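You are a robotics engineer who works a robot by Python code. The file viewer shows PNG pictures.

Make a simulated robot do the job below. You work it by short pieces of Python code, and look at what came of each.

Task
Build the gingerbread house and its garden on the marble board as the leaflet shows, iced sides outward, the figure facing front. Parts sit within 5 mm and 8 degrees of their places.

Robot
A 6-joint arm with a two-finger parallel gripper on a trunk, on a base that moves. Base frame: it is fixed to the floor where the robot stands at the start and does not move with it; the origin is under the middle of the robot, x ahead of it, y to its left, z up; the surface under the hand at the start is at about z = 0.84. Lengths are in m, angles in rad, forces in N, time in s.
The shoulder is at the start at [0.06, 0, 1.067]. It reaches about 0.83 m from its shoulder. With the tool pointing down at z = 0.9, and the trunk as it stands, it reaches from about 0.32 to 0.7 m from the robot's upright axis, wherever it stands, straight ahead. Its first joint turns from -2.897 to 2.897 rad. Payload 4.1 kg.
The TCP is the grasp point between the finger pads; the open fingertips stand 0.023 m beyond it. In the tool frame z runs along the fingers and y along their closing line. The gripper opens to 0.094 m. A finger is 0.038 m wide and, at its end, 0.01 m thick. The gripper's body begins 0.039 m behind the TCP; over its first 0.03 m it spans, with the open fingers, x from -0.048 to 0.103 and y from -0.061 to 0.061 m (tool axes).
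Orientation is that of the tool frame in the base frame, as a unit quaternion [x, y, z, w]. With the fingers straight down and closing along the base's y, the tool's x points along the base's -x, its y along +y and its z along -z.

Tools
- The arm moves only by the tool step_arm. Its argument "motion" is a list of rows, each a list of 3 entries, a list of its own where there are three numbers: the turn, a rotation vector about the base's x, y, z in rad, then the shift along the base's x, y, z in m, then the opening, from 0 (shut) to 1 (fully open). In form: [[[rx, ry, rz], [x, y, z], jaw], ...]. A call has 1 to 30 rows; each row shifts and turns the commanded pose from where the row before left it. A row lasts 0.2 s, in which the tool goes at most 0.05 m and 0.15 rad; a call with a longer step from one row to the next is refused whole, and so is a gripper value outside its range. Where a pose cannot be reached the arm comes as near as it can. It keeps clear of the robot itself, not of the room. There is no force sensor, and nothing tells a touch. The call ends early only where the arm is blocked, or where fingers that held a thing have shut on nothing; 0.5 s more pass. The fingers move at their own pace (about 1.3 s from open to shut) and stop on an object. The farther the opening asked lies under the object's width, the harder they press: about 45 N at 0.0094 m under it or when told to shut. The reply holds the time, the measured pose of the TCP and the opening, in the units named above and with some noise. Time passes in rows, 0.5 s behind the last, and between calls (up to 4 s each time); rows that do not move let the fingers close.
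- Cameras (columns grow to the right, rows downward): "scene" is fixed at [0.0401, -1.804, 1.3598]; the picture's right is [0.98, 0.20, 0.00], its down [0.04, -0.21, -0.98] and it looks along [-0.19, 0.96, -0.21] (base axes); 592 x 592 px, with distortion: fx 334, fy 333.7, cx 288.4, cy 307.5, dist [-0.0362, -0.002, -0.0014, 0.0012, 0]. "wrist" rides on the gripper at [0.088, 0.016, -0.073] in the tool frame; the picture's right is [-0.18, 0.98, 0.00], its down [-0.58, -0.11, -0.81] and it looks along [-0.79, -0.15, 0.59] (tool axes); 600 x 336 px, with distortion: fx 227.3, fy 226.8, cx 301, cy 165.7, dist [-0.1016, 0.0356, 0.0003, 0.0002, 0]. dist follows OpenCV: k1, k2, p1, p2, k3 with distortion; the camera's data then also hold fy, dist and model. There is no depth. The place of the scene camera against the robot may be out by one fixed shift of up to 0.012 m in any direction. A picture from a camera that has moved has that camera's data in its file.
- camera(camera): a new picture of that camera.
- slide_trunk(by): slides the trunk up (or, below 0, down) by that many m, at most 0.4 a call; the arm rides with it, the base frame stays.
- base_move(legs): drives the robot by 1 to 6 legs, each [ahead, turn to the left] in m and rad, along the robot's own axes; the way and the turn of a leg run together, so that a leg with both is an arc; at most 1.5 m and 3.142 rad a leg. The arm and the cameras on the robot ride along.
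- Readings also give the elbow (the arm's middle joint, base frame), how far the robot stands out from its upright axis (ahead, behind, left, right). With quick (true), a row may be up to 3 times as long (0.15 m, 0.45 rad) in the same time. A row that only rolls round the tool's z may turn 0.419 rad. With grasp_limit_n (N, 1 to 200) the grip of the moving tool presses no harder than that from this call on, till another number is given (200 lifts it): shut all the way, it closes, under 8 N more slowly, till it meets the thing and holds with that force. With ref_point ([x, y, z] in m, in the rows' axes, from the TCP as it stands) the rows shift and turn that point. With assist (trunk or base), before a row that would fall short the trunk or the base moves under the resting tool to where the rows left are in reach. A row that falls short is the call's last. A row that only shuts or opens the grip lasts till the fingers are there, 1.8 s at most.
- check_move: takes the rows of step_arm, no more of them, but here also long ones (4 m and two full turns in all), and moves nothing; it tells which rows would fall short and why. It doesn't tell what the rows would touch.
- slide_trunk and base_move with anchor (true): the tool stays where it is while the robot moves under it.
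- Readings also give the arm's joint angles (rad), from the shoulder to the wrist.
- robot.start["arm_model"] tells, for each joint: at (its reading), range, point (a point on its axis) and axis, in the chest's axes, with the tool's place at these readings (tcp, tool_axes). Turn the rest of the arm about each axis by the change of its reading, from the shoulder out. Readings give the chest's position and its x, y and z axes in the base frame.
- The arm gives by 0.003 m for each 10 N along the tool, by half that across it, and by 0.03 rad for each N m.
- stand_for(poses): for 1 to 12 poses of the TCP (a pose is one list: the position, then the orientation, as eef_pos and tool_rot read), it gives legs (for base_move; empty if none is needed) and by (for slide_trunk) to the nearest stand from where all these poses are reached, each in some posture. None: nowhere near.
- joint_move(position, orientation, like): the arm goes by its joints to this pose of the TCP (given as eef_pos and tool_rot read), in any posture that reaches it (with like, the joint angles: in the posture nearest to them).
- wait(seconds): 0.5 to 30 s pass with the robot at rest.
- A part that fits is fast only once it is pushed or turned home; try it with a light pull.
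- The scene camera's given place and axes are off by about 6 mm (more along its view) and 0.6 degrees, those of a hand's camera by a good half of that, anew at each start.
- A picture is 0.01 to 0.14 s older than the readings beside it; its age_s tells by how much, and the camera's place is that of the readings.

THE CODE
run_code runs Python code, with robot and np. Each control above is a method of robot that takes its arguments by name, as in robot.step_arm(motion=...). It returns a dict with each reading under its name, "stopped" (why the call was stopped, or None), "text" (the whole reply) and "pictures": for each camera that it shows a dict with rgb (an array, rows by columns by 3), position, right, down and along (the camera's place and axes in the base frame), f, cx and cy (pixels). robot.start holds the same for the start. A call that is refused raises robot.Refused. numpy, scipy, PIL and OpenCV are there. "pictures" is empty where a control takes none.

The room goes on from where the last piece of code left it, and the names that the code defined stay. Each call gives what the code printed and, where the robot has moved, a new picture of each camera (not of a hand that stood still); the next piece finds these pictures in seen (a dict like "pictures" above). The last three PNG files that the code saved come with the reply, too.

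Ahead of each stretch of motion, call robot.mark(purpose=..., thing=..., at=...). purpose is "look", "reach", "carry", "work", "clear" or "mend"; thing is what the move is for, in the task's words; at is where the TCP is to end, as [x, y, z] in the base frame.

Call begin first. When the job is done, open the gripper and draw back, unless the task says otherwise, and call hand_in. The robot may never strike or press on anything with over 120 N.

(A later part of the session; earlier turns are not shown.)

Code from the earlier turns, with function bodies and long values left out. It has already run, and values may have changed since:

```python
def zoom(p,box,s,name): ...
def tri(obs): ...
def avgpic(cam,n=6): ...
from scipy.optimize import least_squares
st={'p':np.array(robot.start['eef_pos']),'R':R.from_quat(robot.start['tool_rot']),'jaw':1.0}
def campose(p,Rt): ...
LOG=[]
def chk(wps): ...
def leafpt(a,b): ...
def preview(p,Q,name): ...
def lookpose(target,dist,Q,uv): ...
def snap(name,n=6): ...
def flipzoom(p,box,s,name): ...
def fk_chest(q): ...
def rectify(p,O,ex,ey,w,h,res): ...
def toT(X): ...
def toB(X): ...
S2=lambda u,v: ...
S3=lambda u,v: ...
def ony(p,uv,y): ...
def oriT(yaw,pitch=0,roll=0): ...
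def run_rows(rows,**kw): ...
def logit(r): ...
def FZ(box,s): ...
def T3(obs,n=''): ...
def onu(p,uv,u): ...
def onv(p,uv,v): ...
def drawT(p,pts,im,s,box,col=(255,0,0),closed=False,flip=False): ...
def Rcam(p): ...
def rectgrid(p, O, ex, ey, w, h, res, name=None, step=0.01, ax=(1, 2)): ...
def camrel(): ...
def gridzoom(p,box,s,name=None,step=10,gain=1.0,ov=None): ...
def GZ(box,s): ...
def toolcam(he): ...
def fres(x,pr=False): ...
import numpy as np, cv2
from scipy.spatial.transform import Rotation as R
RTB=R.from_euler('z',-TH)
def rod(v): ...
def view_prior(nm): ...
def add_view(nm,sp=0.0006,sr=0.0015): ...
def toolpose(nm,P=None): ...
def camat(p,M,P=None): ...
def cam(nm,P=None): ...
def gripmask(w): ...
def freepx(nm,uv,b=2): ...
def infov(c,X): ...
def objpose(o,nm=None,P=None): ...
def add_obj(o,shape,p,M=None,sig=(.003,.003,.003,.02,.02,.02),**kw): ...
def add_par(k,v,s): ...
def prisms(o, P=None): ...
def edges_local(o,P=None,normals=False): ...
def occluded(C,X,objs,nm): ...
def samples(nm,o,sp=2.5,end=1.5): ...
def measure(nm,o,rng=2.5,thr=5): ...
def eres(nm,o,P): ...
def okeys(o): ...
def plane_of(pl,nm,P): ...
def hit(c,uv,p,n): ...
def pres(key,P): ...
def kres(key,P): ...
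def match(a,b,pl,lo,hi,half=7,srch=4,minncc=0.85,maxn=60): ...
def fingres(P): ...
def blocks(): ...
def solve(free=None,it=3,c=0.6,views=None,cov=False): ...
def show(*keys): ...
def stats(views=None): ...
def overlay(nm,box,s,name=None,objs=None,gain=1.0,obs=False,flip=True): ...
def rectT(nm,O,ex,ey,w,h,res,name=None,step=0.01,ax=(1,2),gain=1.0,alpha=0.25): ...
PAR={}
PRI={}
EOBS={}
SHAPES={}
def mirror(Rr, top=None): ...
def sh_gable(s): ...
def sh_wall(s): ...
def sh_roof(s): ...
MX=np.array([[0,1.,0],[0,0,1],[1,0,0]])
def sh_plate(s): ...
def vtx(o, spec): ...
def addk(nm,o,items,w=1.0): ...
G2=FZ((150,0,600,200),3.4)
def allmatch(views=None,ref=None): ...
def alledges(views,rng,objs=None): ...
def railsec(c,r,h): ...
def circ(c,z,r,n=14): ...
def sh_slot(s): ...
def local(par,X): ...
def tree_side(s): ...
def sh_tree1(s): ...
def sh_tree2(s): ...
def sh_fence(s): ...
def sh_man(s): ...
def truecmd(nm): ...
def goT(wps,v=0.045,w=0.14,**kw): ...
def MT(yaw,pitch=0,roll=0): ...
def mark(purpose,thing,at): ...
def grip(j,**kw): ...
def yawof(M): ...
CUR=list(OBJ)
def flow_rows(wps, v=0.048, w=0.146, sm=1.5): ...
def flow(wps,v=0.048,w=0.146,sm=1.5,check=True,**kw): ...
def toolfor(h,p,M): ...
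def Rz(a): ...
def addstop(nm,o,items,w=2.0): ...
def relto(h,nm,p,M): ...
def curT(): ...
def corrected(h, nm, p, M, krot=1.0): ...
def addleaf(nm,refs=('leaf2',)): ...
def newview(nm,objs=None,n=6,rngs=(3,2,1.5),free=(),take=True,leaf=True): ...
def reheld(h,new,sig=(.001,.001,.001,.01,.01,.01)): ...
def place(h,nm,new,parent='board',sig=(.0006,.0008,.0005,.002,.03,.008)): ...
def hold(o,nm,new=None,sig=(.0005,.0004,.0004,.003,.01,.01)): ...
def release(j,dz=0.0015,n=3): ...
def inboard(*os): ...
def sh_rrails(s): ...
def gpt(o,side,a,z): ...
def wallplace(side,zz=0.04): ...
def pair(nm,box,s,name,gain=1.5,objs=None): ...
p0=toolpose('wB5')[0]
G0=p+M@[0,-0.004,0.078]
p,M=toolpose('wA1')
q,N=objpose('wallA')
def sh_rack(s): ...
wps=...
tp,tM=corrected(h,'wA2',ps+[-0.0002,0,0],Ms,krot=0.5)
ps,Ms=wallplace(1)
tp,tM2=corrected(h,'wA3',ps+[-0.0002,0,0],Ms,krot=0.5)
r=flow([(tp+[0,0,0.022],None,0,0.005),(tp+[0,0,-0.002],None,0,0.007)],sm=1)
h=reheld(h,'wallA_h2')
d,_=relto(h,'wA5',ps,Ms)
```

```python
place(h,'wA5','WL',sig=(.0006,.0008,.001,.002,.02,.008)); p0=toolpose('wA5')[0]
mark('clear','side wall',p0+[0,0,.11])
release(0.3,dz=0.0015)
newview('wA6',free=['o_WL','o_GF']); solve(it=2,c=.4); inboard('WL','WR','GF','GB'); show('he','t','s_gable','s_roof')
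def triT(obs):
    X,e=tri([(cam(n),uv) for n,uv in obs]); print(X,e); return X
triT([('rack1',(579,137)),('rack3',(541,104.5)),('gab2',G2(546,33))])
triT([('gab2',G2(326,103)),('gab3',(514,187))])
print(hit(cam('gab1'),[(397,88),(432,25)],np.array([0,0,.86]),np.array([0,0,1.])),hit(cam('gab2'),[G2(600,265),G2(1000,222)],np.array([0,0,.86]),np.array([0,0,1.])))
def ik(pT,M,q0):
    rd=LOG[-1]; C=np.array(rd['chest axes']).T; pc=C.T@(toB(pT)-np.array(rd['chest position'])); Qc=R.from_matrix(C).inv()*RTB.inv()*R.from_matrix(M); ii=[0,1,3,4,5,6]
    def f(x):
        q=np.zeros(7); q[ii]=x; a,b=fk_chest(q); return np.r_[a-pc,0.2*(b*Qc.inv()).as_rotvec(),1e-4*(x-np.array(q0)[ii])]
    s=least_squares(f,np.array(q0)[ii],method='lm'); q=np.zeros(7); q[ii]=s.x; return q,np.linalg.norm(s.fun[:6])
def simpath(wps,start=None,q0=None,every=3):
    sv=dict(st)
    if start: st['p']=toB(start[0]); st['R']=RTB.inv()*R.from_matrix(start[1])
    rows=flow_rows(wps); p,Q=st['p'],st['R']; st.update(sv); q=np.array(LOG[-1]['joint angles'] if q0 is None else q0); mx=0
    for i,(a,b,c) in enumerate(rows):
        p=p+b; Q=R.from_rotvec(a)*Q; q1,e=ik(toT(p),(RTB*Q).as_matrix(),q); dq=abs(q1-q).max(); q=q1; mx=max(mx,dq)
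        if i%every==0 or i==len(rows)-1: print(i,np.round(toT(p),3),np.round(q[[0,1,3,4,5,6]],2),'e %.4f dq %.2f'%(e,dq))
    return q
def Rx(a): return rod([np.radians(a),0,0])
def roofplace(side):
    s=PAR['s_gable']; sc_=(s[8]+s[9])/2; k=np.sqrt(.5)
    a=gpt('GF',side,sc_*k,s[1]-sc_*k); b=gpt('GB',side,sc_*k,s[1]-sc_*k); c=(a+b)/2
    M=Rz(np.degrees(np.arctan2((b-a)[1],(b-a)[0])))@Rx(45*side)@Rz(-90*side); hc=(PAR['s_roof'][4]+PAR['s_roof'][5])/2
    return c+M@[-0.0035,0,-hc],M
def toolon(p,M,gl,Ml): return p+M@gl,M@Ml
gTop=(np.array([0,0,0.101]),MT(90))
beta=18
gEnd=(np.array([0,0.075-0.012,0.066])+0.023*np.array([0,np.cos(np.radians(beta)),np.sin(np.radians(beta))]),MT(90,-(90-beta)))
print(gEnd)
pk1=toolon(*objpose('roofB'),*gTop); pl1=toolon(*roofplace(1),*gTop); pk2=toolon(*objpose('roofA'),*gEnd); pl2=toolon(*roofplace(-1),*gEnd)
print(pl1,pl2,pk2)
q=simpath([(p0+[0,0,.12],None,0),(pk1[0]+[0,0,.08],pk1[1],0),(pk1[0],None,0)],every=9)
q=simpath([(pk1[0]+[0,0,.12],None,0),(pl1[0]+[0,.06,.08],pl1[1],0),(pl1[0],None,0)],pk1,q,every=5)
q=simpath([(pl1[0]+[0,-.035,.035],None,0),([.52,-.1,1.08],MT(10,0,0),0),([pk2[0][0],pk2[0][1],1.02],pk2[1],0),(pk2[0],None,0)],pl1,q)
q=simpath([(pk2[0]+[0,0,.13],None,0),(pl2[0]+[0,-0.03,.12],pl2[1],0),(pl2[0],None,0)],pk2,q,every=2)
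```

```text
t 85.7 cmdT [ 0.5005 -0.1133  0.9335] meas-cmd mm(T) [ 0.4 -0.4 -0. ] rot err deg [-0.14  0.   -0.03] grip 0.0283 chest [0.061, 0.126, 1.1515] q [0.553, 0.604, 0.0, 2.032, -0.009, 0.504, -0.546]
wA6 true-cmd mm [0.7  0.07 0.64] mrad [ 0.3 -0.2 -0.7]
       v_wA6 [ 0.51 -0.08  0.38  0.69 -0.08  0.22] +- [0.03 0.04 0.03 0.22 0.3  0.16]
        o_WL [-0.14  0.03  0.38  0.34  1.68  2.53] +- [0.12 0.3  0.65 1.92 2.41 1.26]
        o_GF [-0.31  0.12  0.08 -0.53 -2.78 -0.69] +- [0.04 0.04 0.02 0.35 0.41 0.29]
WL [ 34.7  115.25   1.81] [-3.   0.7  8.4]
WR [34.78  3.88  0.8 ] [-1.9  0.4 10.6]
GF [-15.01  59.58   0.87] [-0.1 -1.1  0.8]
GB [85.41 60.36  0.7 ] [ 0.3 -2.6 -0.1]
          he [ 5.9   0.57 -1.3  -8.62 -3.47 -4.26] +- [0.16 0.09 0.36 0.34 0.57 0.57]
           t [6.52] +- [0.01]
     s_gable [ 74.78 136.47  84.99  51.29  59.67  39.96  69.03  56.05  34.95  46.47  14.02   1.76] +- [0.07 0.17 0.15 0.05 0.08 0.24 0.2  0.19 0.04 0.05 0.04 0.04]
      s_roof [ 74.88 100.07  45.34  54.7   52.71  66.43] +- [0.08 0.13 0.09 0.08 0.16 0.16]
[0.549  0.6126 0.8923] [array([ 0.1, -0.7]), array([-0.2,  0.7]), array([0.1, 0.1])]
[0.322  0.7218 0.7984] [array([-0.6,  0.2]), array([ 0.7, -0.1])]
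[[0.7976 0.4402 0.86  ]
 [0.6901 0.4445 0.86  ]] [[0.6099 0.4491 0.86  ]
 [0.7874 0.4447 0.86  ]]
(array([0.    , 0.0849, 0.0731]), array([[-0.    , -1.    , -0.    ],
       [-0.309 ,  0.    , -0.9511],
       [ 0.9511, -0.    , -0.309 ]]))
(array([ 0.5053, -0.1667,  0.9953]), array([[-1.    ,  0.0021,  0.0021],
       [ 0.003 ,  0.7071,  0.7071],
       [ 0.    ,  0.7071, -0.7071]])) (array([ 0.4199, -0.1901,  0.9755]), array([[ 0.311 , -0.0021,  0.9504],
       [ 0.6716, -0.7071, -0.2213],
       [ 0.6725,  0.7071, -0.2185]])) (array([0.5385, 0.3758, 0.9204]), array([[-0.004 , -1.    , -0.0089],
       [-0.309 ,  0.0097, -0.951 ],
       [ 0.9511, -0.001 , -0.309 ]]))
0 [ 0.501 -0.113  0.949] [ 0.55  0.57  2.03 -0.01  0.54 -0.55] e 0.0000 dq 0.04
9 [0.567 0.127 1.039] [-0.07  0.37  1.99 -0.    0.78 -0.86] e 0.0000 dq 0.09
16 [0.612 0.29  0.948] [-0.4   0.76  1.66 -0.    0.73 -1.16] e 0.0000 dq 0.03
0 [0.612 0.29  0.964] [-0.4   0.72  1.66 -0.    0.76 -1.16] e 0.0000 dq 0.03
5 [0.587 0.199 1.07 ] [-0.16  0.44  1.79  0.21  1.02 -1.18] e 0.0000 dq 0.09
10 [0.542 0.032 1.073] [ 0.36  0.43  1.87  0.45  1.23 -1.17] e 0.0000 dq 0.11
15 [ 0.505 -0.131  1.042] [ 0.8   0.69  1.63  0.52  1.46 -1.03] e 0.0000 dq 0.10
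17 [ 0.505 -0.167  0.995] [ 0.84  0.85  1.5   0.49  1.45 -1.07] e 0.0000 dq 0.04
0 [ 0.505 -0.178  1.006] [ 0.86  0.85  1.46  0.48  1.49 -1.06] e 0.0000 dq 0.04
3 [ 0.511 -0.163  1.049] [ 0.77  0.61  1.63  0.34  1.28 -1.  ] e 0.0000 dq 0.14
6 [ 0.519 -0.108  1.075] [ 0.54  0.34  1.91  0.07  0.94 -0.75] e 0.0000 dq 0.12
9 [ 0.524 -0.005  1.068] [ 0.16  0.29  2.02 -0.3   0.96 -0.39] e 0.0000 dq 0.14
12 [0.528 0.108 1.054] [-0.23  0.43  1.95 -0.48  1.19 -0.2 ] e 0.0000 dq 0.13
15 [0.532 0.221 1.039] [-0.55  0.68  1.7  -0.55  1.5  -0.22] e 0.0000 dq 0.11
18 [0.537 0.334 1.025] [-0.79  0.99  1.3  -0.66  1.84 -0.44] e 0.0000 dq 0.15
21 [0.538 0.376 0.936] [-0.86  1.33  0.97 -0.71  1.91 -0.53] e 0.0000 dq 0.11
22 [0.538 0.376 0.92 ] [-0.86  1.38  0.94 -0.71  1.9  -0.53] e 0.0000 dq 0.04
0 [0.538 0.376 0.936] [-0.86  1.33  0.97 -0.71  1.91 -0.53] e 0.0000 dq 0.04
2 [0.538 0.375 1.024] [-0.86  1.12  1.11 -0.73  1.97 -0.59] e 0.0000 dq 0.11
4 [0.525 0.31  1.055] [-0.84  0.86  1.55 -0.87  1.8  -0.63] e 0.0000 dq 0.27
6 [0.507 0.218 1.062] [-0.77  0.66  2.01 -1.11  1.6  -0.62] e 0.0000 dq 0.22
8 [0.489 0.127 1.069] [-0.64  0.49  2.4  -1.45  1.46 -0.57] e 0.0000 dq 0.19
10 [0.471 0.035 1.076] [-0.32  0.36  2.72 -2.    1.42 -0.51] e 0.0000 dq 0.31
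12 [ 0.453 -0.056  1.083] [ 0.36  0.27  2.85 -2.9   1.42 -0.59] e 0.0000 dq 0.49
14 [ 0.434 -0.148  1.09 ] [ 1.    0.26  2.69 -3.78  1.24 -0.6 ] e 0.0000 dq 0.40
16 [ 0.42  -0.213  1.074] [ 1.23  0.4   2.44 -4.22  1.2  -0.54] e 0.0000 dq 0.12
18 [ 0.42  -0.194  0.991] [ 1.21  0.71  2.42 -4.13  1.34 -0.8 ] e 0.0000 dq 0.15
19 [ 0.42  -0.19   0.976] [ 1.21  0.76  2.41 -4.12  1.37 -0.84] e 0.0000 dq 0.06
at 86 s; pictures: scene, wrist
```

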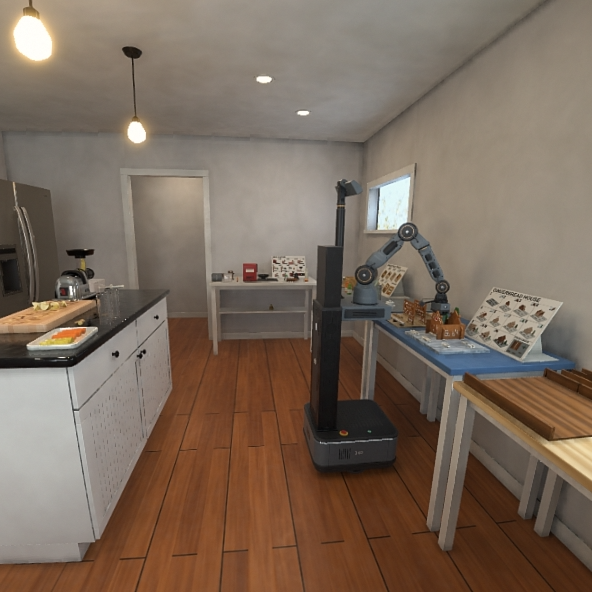

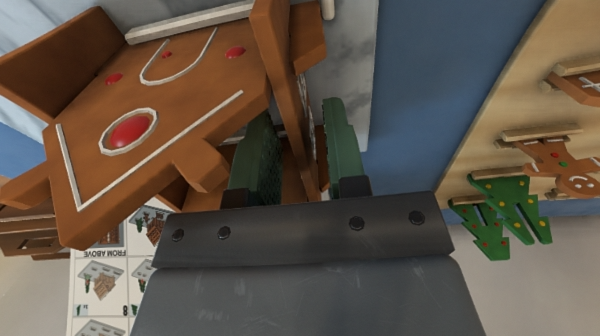

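```python
gTop=(np.array([0,0,0.100]),MT(-90))
beta=20
gEnd=(np.array([0,-(0.075-0.012),0.0695])+0.023*np.array([0,-np.cos(np.radians(beta)),np.sin(np.radians(beta))]),MT(-90,-(90-beta)))
pk1=toolon(*objpose('roofB'),*gTop); pl1=toolon(*roofplace(-1),*gTop); pk2=toolon(*objpose('roofA'),*gEnd); pl2=toolon(*roofplace(1),*gEnd)
print(pl1,pl2,pk2)
q=simpath([(p0+[0,0,.12],None,0),(pk1[0]+[0,0,.08],pk1[1],0),(pk1[0],None,0)],every=9)
q=simpath([(pk1[0]+[0,0,.12],None,0),(pl1[0]+[0,-.03,.1],pl1[1],0),(pl1[0],None,0)],pk1,q,every=3)
q=simpath([(pl1[0]+[0,.035,.035],None,0),([.55,0.02,1.05],MT(-35,0,0),0),([pk2[0][0],pk2[0][1]-.01,1.0],pk2[1],0),(pk2[0],None,0)],pl1,q,every=2)
q=simpath([(pk2[0]+[0,0,.13],None,0),(pl2[0]+[0.02,0.06,.06],pl2[1],0),(pl2[0],None,0)],pk2,q,every=2)
```

```text
(array([ 0.5049, -0.1713,  0.9945]), array([[-1.    ,  0.0021, -0.0021],
       [ 0.003 ,  0.7071, -0.7071],
       [ 0.    , -0.7071, -0.7071]])) (array([ 0.4207, -0.1497,  0.9785]), array([[ 0.34  , -0.0021,  0.9404],
       [-0.6655, -0.7071,  0.2391],
       [ 0.6645, -0.7071, -0.2418]])) (array([0.5368, 0.2063, 0.9247]), array([[ 0.0024,  1.    ,  0.0095],
       [ 0.342 , -0.0097,  0.9396],
       [ 0.9397,  0.001 , -0.342 ]]))
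0 [ 0.501 -0.113  0.949] [ 0.55  0.57  2.03 -0.01  0.54 -0.55] e 0.0000 dq 0.04
9 [0.567 0.127 1.039] [-0.07  0.37  1.99 -0.    0.78  1.01] e 0.0000 dq 0.23
16 [0.612 0.29  0.947] [-0.4   0.76  1.66 -0.    0.72  1.98] e 0.0000 dq 0.03
0 [0.612 0.29  0.964] [-0.4   0.73  1.66 -0.    0.76  1.98] e 0.0000 dq 0.03
3 [0.605 0.259 1.069] [-0.35  0.51  1.66 -0.03  1.02  1.85] e 0.0000 dq 0.11
6 [0.578 0.134 1.076] [-0.17  0.42  1.8  -0.23  1.11  1.39] e 0.0000 dq 0.15
9 [0.551 0.01  1.083] [ 0.03  0.36  1.92 -0.52  1.09  0.98] e 0.0000 dq 0.13
12 [ 0.524 -0.115  1.09 ] [ 0.27  0.31  2.03 -0.88  0.93  0.63] e 0.0000 dq 0.13
15 [ 0.505 -0.189  1.052] [ 0.44  0.4   2.11 -1.29  0.73  0.62] e 0.0000 dq 0.14
17 [ 0.505 -0.171  0.995] [ 0.39  0.53  2.13 -1.44  0.72  0.87] e 0.0000 dq 0.07
0 [ 0.505 -0.16   1.005] [ 0.37  0.49  2.15 -1.4   0.73  0.84] e 0.0000 dq 0.04
2 [ 0.512 -0.11   1.033] [ 0.27  0.39  2.14 -1.04  0.76  0.67] e 0.0000 dq 0.21
4 [ 0.525 -0.066  1.039] [ 0.23  0.36  2.08 -0.64  0.78  0.53] e 0.0000 dq 0.19
6 [ 0.538 -0.021  1.045] [ 0.21  0.34  2.03 -0.29  0.8   0.45] e 0.0000 dq 0.17
8 [0.549 0.022 1.048] [0.2  0.33 2.01 0.02 0.82 0.41] e 0.0000 dq 0.15
10 [0.547 0.056 1.04 ] [0.2  0.39 1.97 0.26 0.94 0.4 ] e 0.0000 dq 0.12
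12 [0.545 0.089 1.031] [0.21 0.46 1.95 0.49 1.04 0.41] e 0.0000 dq 0.11
14 [0.542 0.121 1.021] [0.22 0.53 1.97 0.72 1.12 0.41] e 0.0000 dq 0.12
16 [0.54  0.154 1.012] [0.21 0.61 2.   0.96 1.2  0.4 ] e 0.0000 dq 0.12
18 [0.538 0.187 1.002] [0.19 0.69 2.05 1.21 1.27 0.37] e 0.0000 dq 0.13
20 [0.537 0.204 0.94 ] [0.16 0.89 2.   1.34 1.27 0.25] e 0.0000 dq 0.12
21 [0.537 0.206 0.925] [0.15 0.94 1.98 1.35 1.26 0.23] e 0.0000 dq 0.05
0 [0.537 0.206 0.941] [0.15 0.89 2.01 1.34 1.27 0.25] e 0.0000 dq 0.05
2 [0.537 0.206 1.029] [0.16 0.63 2.1  1.29 1.31 0.43] e 0.0000 dq 0.14
4 [0.525 0.169 1.053] [0.28 0.54 2.21 1.36 1.36 0.48] e 0.0000 dq 0.08
6 [0.509 0.119 1.05 ] [0.46 0.54 2.32 1.44 1.39 0.5 ] e 0.0000 dq 0.09
8 [0.492 0.07  1.047] [0.63 0.54 2.41 1.51 1.41 0.55] e 0.0000 dq 0.09
10 [0.476 0.02  1.045] [0.8  0.54 2.46 1.57 1.41 0.64] e 0.0000 dq 0.08
12 [ 0.46  -0.03   1.042] [0.96 0.53 2.5  1.65 1.38 0.77] e 0.0000 dq 0.07
14 [ 0.444 -0.08   1.038] [1.08 0.5  2.51 1.73 1.32 0.91] e 0.0000 dq 0.07
16 [ 0.424 -0.139  0.99 ] [1.23 0.71 2.34 1.64 1.32 0.91] e 0.0000 dq 0.13
17 [ 0.421 -0.15   0.979] [1.25 0.76 2.29 1.62 1.32 0.91] e 0.0000 dq 0.05
at 86 s; pictures: none, as the robot has not moved
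```

```python
p,M=objpose('roofB'); G0=p+M@[0,0,0.0995]
mark('reach','roof panel',G0)
r=flow([(p0+[0,0,0.11],None,0.3,0.04),(G0+[0,0,0.08],MT(-90+yawof(M)),0.3),(G0+[0,0,0.04],None,0.3),(G0,None,0.3,0.022)])
newview('rB1',leaf=False)
overlay('rB1',(0,0,600,220),2.5,'a.png'); pair('rB1',(240,0,330,75),8,'b.png')
p,M=toolpose('rB1'); q,N=objpose('roofB'); print((q+N@[0,0,.1]-p)@M, M.T@N)
```

```text
t 89.8 cmdT [0.6116 0.2902 0.9468] meas-cmd mm(T) [-0.5  0.4 -0.9] rot err deg [0.35 0.11 0.01] grip 0.0283 chest [0.0609, 0.1261, 1.1516] q [-0.4, 0.759, 0.0, 1.662, 0.007, 0.723, 1.97]
rB1 true-cmd mm [-0.11 -0.04  0.27] mrad [3.2 0.4 1.3]
       v_rB1 [-0.76 -0.52  0.2  -2.13 -0.21  1.18] +- [0.04 0.05 0.05 0.75 0.43 0.43]
[ 0.      0.0001 -0.0002] [[-0.0013  1.      0.0032]
 [ 1.      0.0013 -0.0013]
 [-0.0013  0.0031 -1.    ]]
at 90 s; pictures: scene, wrist, a.png, b.png
```

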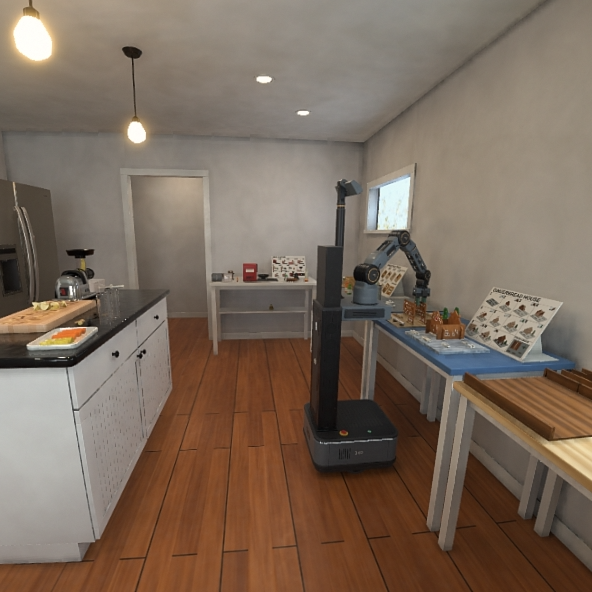

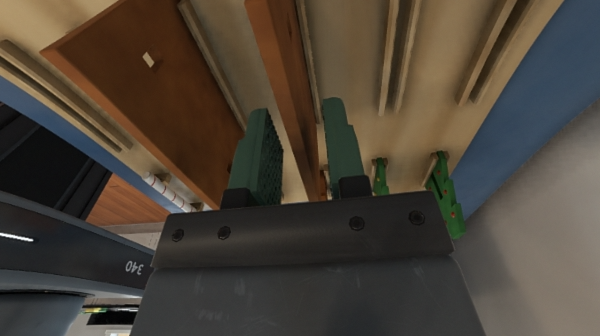

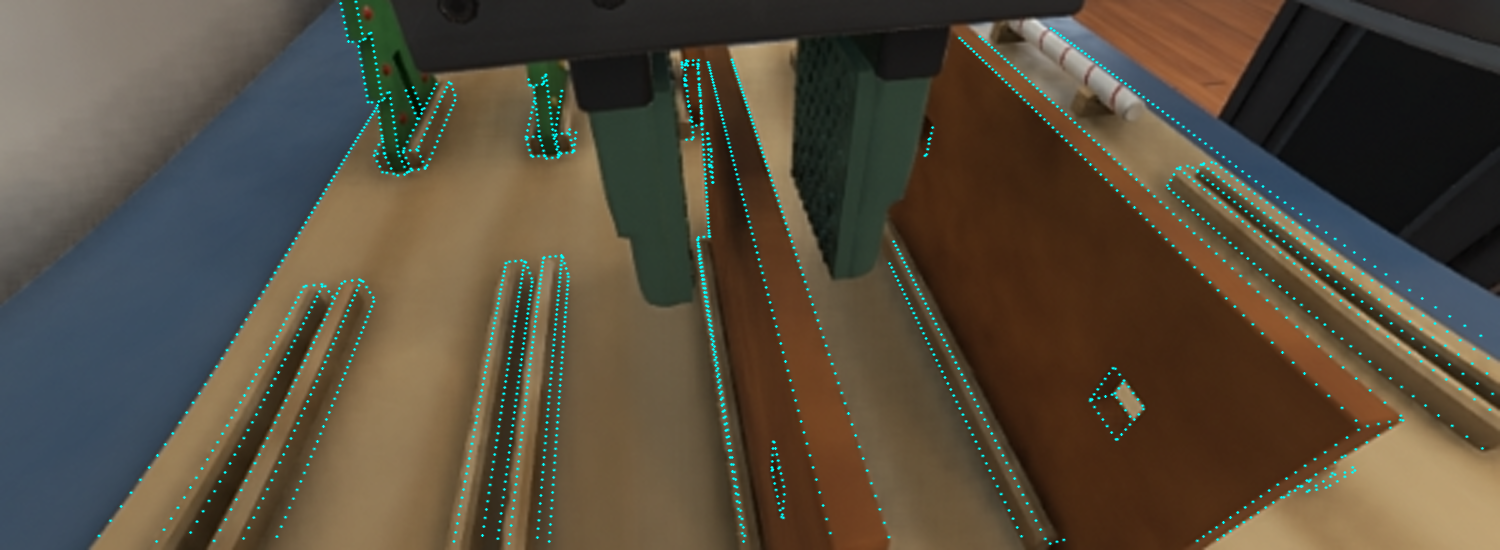

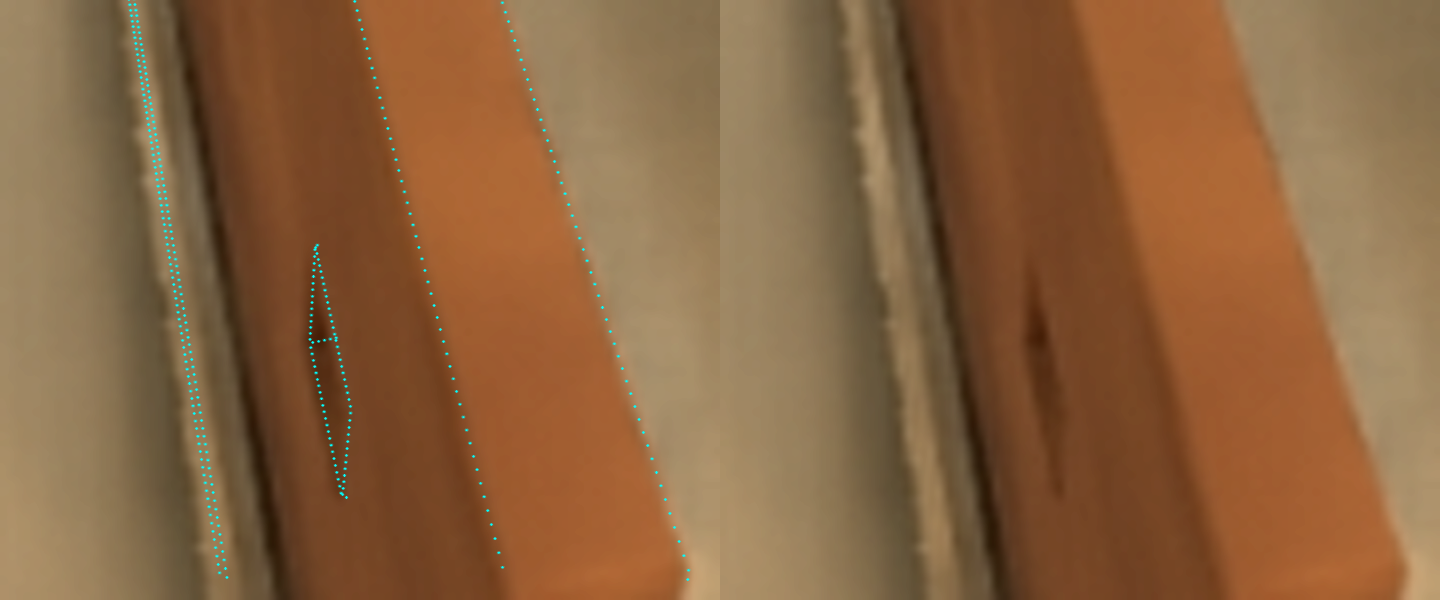

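```python
r=grip(0,grasp_limit_n=28); assert r['grip_width']>0.004
newview('rB2',leaf=False,objs=CUR); EOBS.pop(('rB2','roofB'),None); solve(['v_rB2'],it=2,c=.4)
h=hold('roofB','rB2',sig=(.0005,.0004,.0004,.003,.01,.01))
ps,Ms=roofplace(-1); tp,tM=toolfor(h,ps,Ms); nn=-Ms[:,0]; print(tp,nn)
mark('carry','roof panel',tp)
wps=[(G0+[0,0,0.025],None,0,0.025),([0.611,0.28,1.075],None,0),([0.52,-0.06,1.105],tM,0),(tp+nn*0.05+[0,0,0.03],tM,0),(tp+nn*0.021-[0.0007,0,0.0008],tM,0,0.022)]
r=flow(wps)
newview('rB3',free=['o_'+h,'o_GB','o_GF','o_WL'],rngs=(4,2.5,1.5)); ps,Ms=roofplace(-1)
def relroof(h,nm,ps,Ms):
    q,N=objpose(h,nm)
    for sg in(-1,1):
        x=np.array([0.0035,sg*.05,.0596]); print('hole',sg,'(in,along,up) mm',np.round(((q+N@x)-(ps+Ms@x))@Ms*1e3,2))
    print('rot',np.round(R.from_matrix(Ms.T@N).as_rotvec()*1e3,1)); x=np.array([.0035,0,.0596]); return ((q+N@x)-(ps+Ms@x))@Ms
relroof(h,'rB3',ps,Ms); overlay('rB3',(100,0,600,220),3,'a.png'); inboard('GF','GB','WR','WL'); pair('rB3',(240,0,330,75),8,'b.png')
```

```text
t 91.1 cmdT [0.6116 0.2902 0.9468] meas-cmd mm(T) [-0.3  0.6 -1.4] rot err deg [ 0.35  0.11 -0.15] grip 0.0063 chest [0.061, 0.1261, 1.1516] q [-0.401, 0.759, 0.0, 1.662, 0.005, 0.721, 1.972]
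rB2 true-cmd mm [ 0.16  0.23 -0.11] mrad [3.3 0.4 0.4]
       v_rB2 [-0.65 -0.57  0.27 -1.85  0.05  1.87] +- [0.05 0.05 0.05 0.75 0.46 0.43]
[ 0.5046 -0.1717  0.9942] [-0.0021 -0.7071  0.7071]
t 96.1 cmdT [ 0.5039 -0.1865  1.0082] meas-cmd mm(T) [ 1.3 -0.5  1.1] rot err deg [-0.    0.    0.19] grip 0.0065 chest [0.0611, 0.126, 1.1516] q [0.431, 0.503, 0.0, 2.114, -1.419, 0.709, 0.792]
rB3 true-cmd mm [2.06 0.24 0.8 ] mrad [ 0.2 -0.4  4. ]
       v_rB3 [ 0.31  0.45 -0.38 -0.13  0.08  0.36] +- [0.05 0.06 0.07 0.36 0.45 0.28]
   o_roofB_h [ 0.04  0.09 -0.06 -0.81 -1.76 -0.56] +- [0.1  0.31 0.37 2.54 1.51 2.45]
        o_GB [-0.16 -0.01 -0.16 -2.07  0.4  -4.06] +- [0.06 0.05 0.04 0.57 0.65 0.6 ]
        o_GF [-0.3  -0.14 -0.2  -0.77 -2.66 -1.15] +- [0.04 0.04 0.01 0.33 0.38 0.28]
        o_WL [-0.03  0.03  0.04  0.47  1.6   2.48] +- [0.09 0.23 0.23 1.81 1.22 0.88]
hole -1 (in,along,up) mm [-20.79  -1.33   0.29]
hole 1 (in,along,up) mm [-20.97  -1.33  -0.08]
rot [-3.7 -2.   1.8]
GF [-15.01  59.58   0.88] [-0.  -1.1  0.8]
GB [85.39 60.4   0.71] [ 0.6 -2.5 -0.1]
WR [34.78  3.88  0.8 ] [-1.9  0.4 10.6]
WL [ 34.91 115.12   1.21] [-2.6  0.6  8.5]
at 96 s; pictures: scene, wrist, a.png, b.png
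```

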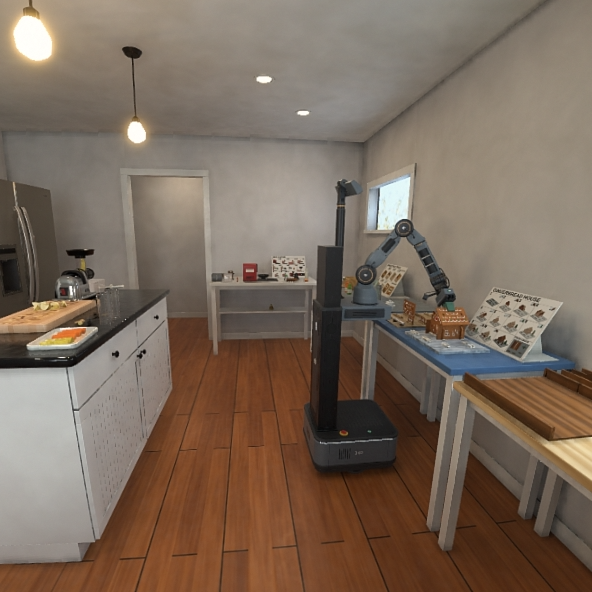

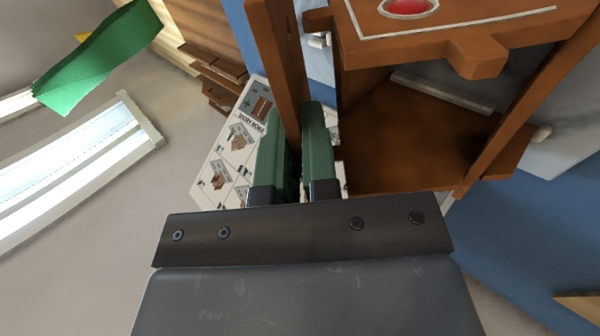

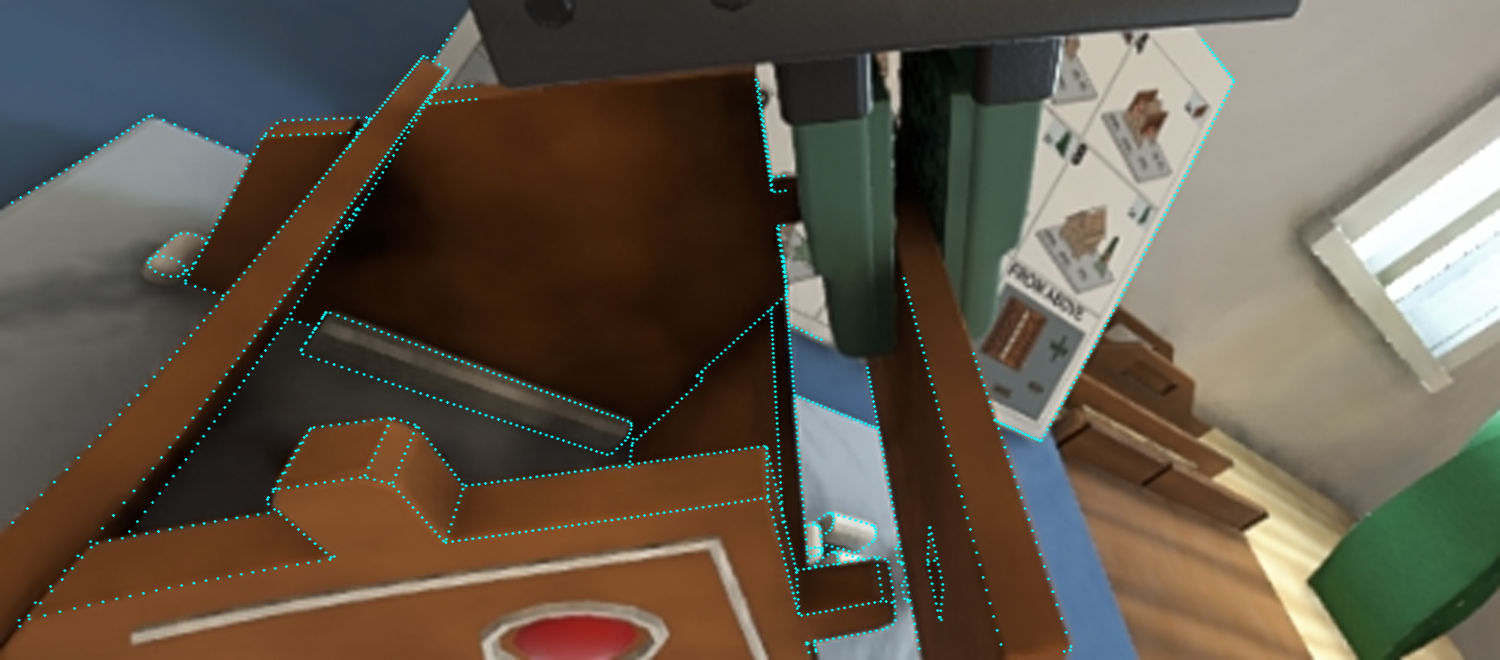

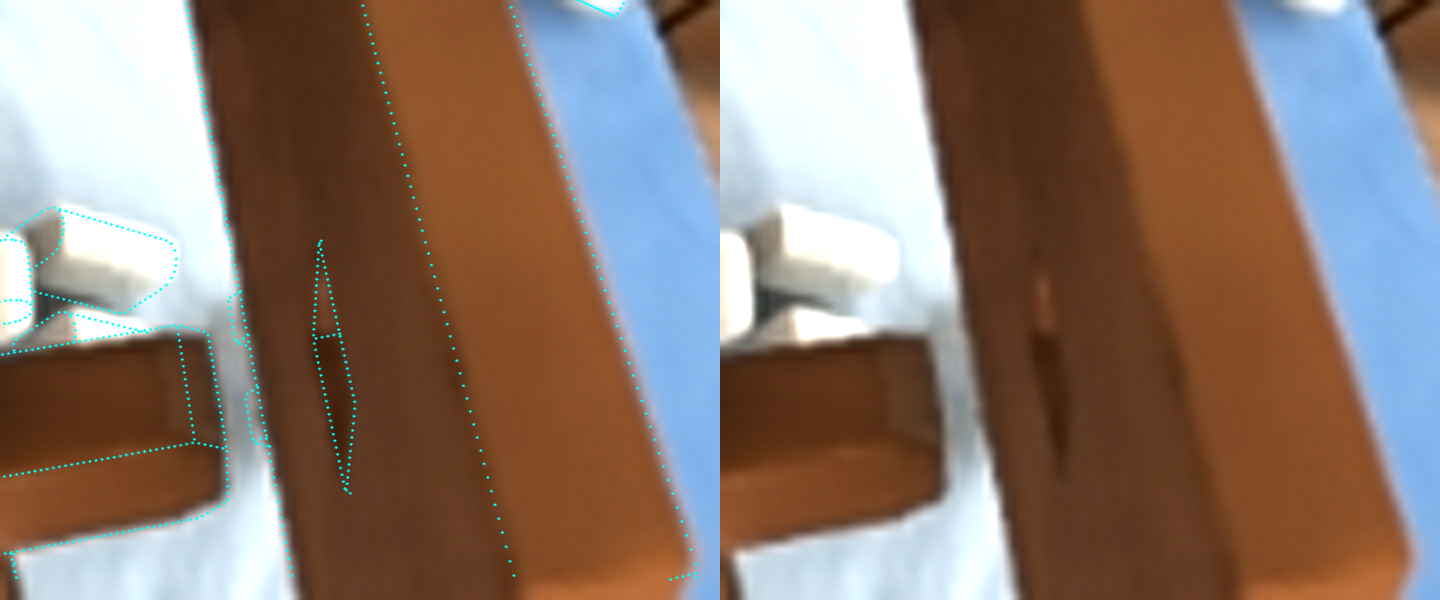

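```python
tp,tM=corrected(h,'rB3',ps+[-0.0003,0,0],Ms,krot=0.5)
r=flow([(tp+nn*0.0155,tM,0,0.004)],sm=.5)
newview('rB4'); d=relroof(h,'rB4',ps,Ms); assert abs(d[1])<.0012 and abs(d[2])<.0012
tp,tM2=corrected(h,'rB4',ps+[-0.0003,0,0],Ms,krot=0.5)
r=flow([(tp+nn*0.009,None,0,0.003)],sm=.5)
h=reheld(h,'roofB_h2',sig=(.002,.0003,.0003,.003,.03,.03))
newview('rB5',free=['o_'+h]); d=relroof(h,'rB5',ps,Ms); pair('rB5',(240,0,330,75),8,'b.png')
```

```text
t 96.8 cmdT [ 0.5024 -0.1827  1.0043] meas-cmd mm(T) [ 0.8 -0.3  0.7] rot err deg [ 0.1  -0.07  0.3 ] grip 0.0065 chest [0.0611, 0.126, 1.1515] q [0.424, 0.508, 0.0, 2.126, -1.431, 0.709, 0.819]
rB4 true-cmd mm [1.7  0.3  0.35] mrad [ 2.9 -1.8  5.5]
       v_rB4 [ 0.88  0.21 -0.37 -0.22  0.22 -0.21] +- [0.05 0.04 0.08 0.35 0.48 0.27]
hole -1 (in,along,up) mm [-14.96   0.53  -0.08]
hole 1 (in,along,up) mm [-15.1    0.52  -0.44]
rot [-3.6 -2.8  1.4]
t 97.7 cmdT [ 0.5028 -0.1782  1.0002] meas-cmd mm(T) [ 1.6 -0.1  0.3] rot err deg [ 0.1  -0.07  0.3 ] grip 0.0065 chest [0.0611, 0.1261, 1.1515] q [0.414, 0.517, 0.0, 2.129, -1.436, 0.712, 0.838]
rB5 true-cmd mm [2.02 0.42 0.44] mrad [ 2.5 -1.3  5.9]
       v_rB5 [ 0.25 -0.06 -0.22 -0.15 -0.38  0.44] +- [0.05 0.04 0.07 0.34 0.42 0.26]
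  o_roofB_h2 [-0.04  0.01 -0.01 -0.18  0.17 -0.05] +- [0.11 0.24 0.29 2.11 1.68 2.52]
hole -1 (in,along,up) mm [-8.82 -0.14  0.32]
hole 1 (in,along,up) mm [-9.01 -0.14 -0.05]
rot [-3.7 -2.2  2. ]
at 98 s; pictures: scene, wrist, b.png
```

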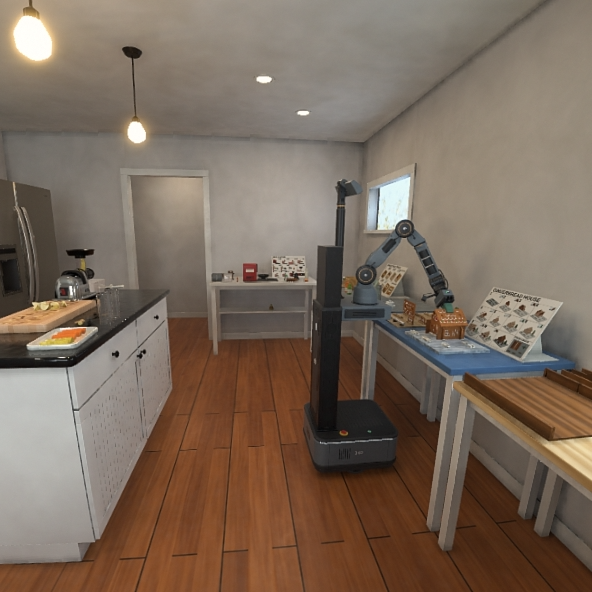

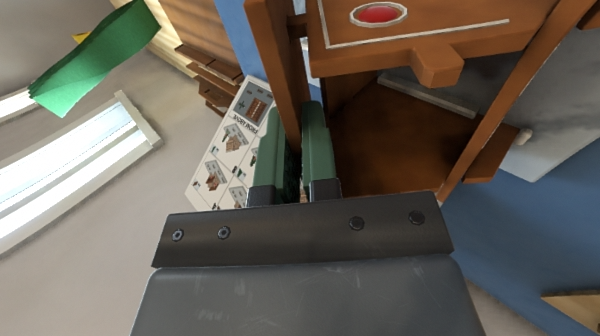

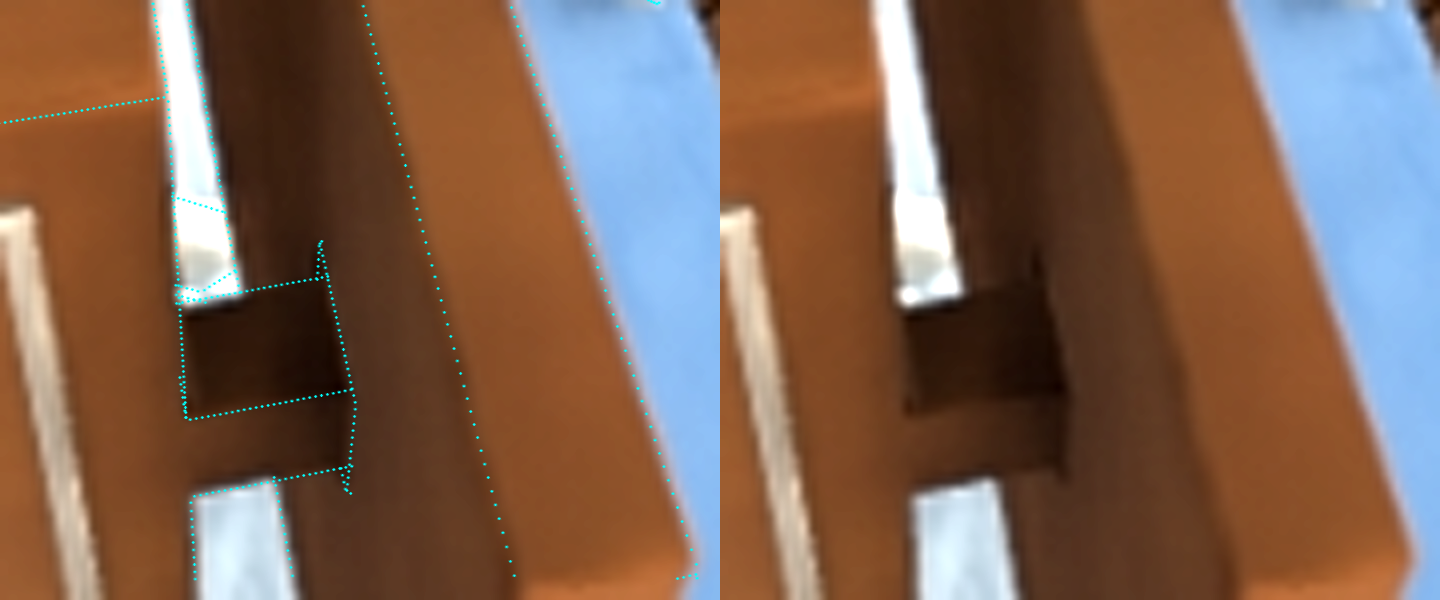

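```python
up=Ms[:,2]
r=flow([(tp-nn*0.0005-up*0.0007,None,0,0.004)],sm=.5)
h=reheld(h,'roofB_h3',sig=(.002,.0003,.0003,.003,.03,.03))
newview('rB6',free=['o_'+h]); d=relroof(h,'rB6',ps,Ms); assert d[0]>-0.0012
place(h,'rB6','RR',sig=(.001,.0006,.001,.004,.015,.008)); p0=curT()[0]
mark('clear','roof panel',p0+up*0.05)
release(0.26,dz=0.0)
newview('rB7',free=['o_RR']); relroof('RR','rB7',ps,Ms); overlay('rB7',(100,0,600,220),3,'a.png');
```

```text
t 98.6 cmdT [ 0.5028 -0.172   0.9929] meas-cmd mm(T) [ 1.2 -0.3  1.8] rot err deg [-0.04 -0.04  0.31] grip 0.0065 chest [0.0612, 0.1259, 1.1516] q [0.398, 0.532, 0.0, 2.138, -1.454, 0.717, 0.876]
rB6 true-cmd mm [ 1.52 -0.08  0.99] mrad [ 1.7 -1.2  5.8]
       v_rB6 [-0.09 -0.02 -0.53  0.47 -0.05  0.32] +- [0.05 0.04 0.07 0.33 0.43 0.25]
  o_roofB_h3 [ 0.66 -0.   -0.04 -0.19 -6.63  0.39] +- [0.29 0.24 0.29 2.12 3.48 2.93]
hole -1 (in,along,up) mm [ 0.19  0.37 -0.36]
hole 1 (in,along,up) mm [-0.04  0.37 -0.73]
rot [-3.8 -8.   2.3]
t 99.9 cmdT [ 0.5028 -0.172   0.9929] meas-cmd mm(T) [1.1 0.1 1.8] rot err deg [-0.01 -0.07 -0.07] grip 0.0244 chest [0.061, 0.1261, 1.1516] q [0.398, 0.532, 0.0, 2.136, -1.447, 0.721, 0.876]
rB7 true-cmd mm [ 1.2  -0.3   1.21] mrad [ 1.7 -2.   1.5]
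       v_rB7 [-0.66 -0.78 -0.25  0.27 -0.17  2.78] +- [0.06 0.05 0.08 0.39 0.48 0.29]
        o_RR [-0.37  0.02 -0.47 -0.59  0.17 -4.37] +- [0.54 0.56 0.59 3.79 5.58 1.41]
hole -1 (in,along,up) mm [-0.38  0.4  -0.8 ]
hole 1 (in,along,up) mm [-0.18  0.4  -1.23]
rot [-4.3 -7.9 -2. ]
at 100 s; pictures: scene, wrist, a.png
```

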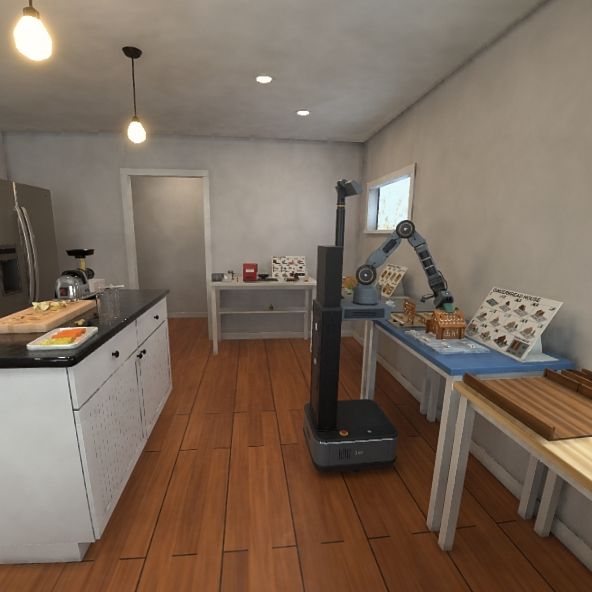

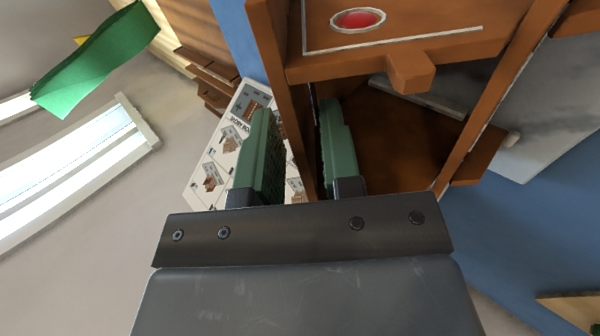

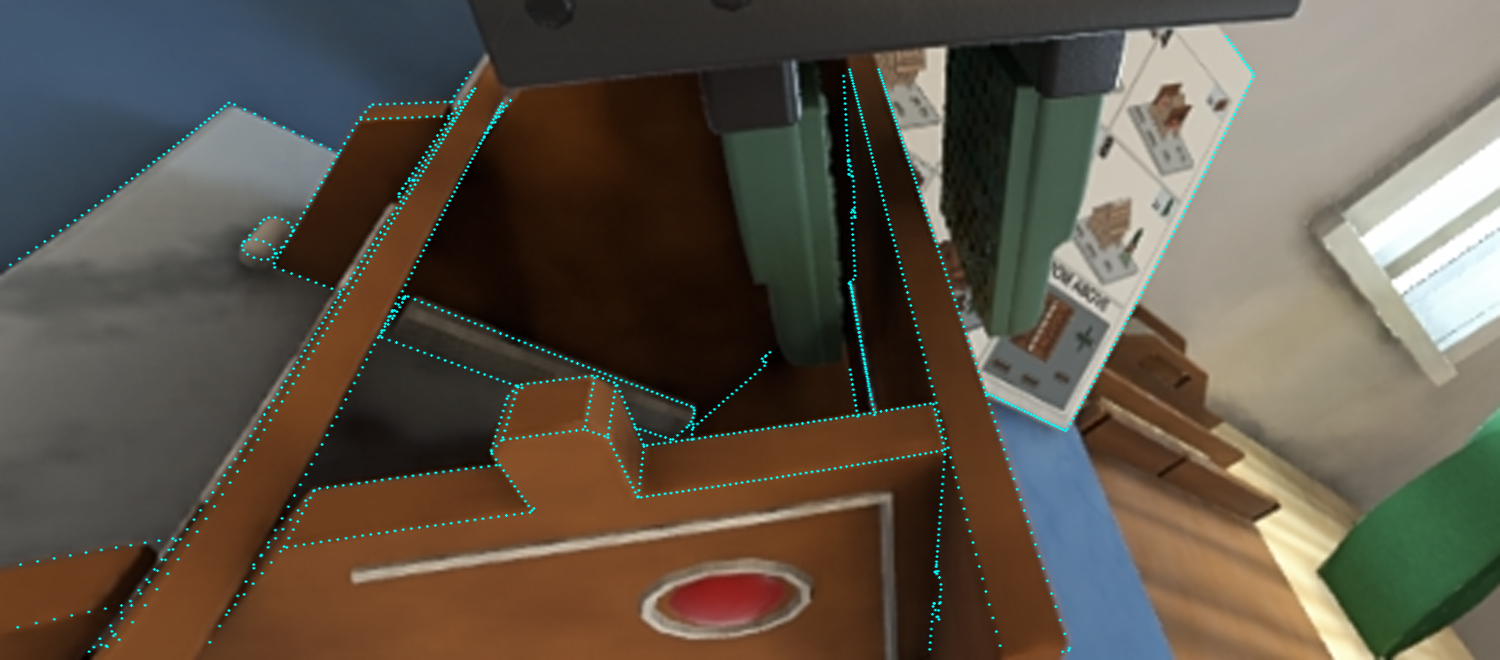

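```python
pk2=toolon(*objpose('roofA'),*gEnd); G0=pk2[0]-[0.0005,0,0.0005]; GM=pk2[1]
robot.mark(purpose='clear',thing='roof panel',at=toB(p0+up*0.05).tolist())
rows=flow_rows([(p0+up*0.055,None,0.26,0.025),([.55,0.02,1.05],MT(-35),0.3),(G0-GM[:,2]*0.045+[0,0,0.04],GM,0.3),(G0-GM[:,2]*0.032+[0,0,0.004],GM,0.3,0.02)])
print(len(rows),robot.check_move(motion=rows)['text'])
mark('reach','roof panel',G0)
r=run_rows(rows)
newview('rA1',leaf=False)
overlay('rA1',(0,0,600,220),2.5,'a.png')
s2=avgpic('scene',6); zoom(s2,(380,270,480,345),12,'b.png')
p,M=toolpose('rA1'); print((pk2[0]-p)@M, R.from_matrix(M.T@pk2[1]).as_rotvec())
```

```text
23 every row is in reach
t 105.0 cmdT [0.536  0.1762 0.9391] meas-cmd mm(T) [ 1.5  0.4 -0.5] rot err deg [ 0.03 -0.18 -0.03] grip 0.0285 chest [0.0609, 0.126, 1.1516] q [0.229, 0.902, 0.0, 1.986, 1.267, 1.288, 0.253]
rA1 true-cmd mm [ 0.93  1.02 -0.84] mrad [ 0.8 -2.9  0.7]
       v_rA1 [-0.98 -0.45 -1.03 -0.26 -0.04  1.36] +- [0.07 0.14 0.11 0.65 0.43 0.64]
[-0.0029 -0.0004  0.0319] [ 0.0004 -0.0008  0.003 ]
at 105 s; pictures: scene, wrist, a.png, b.png
```

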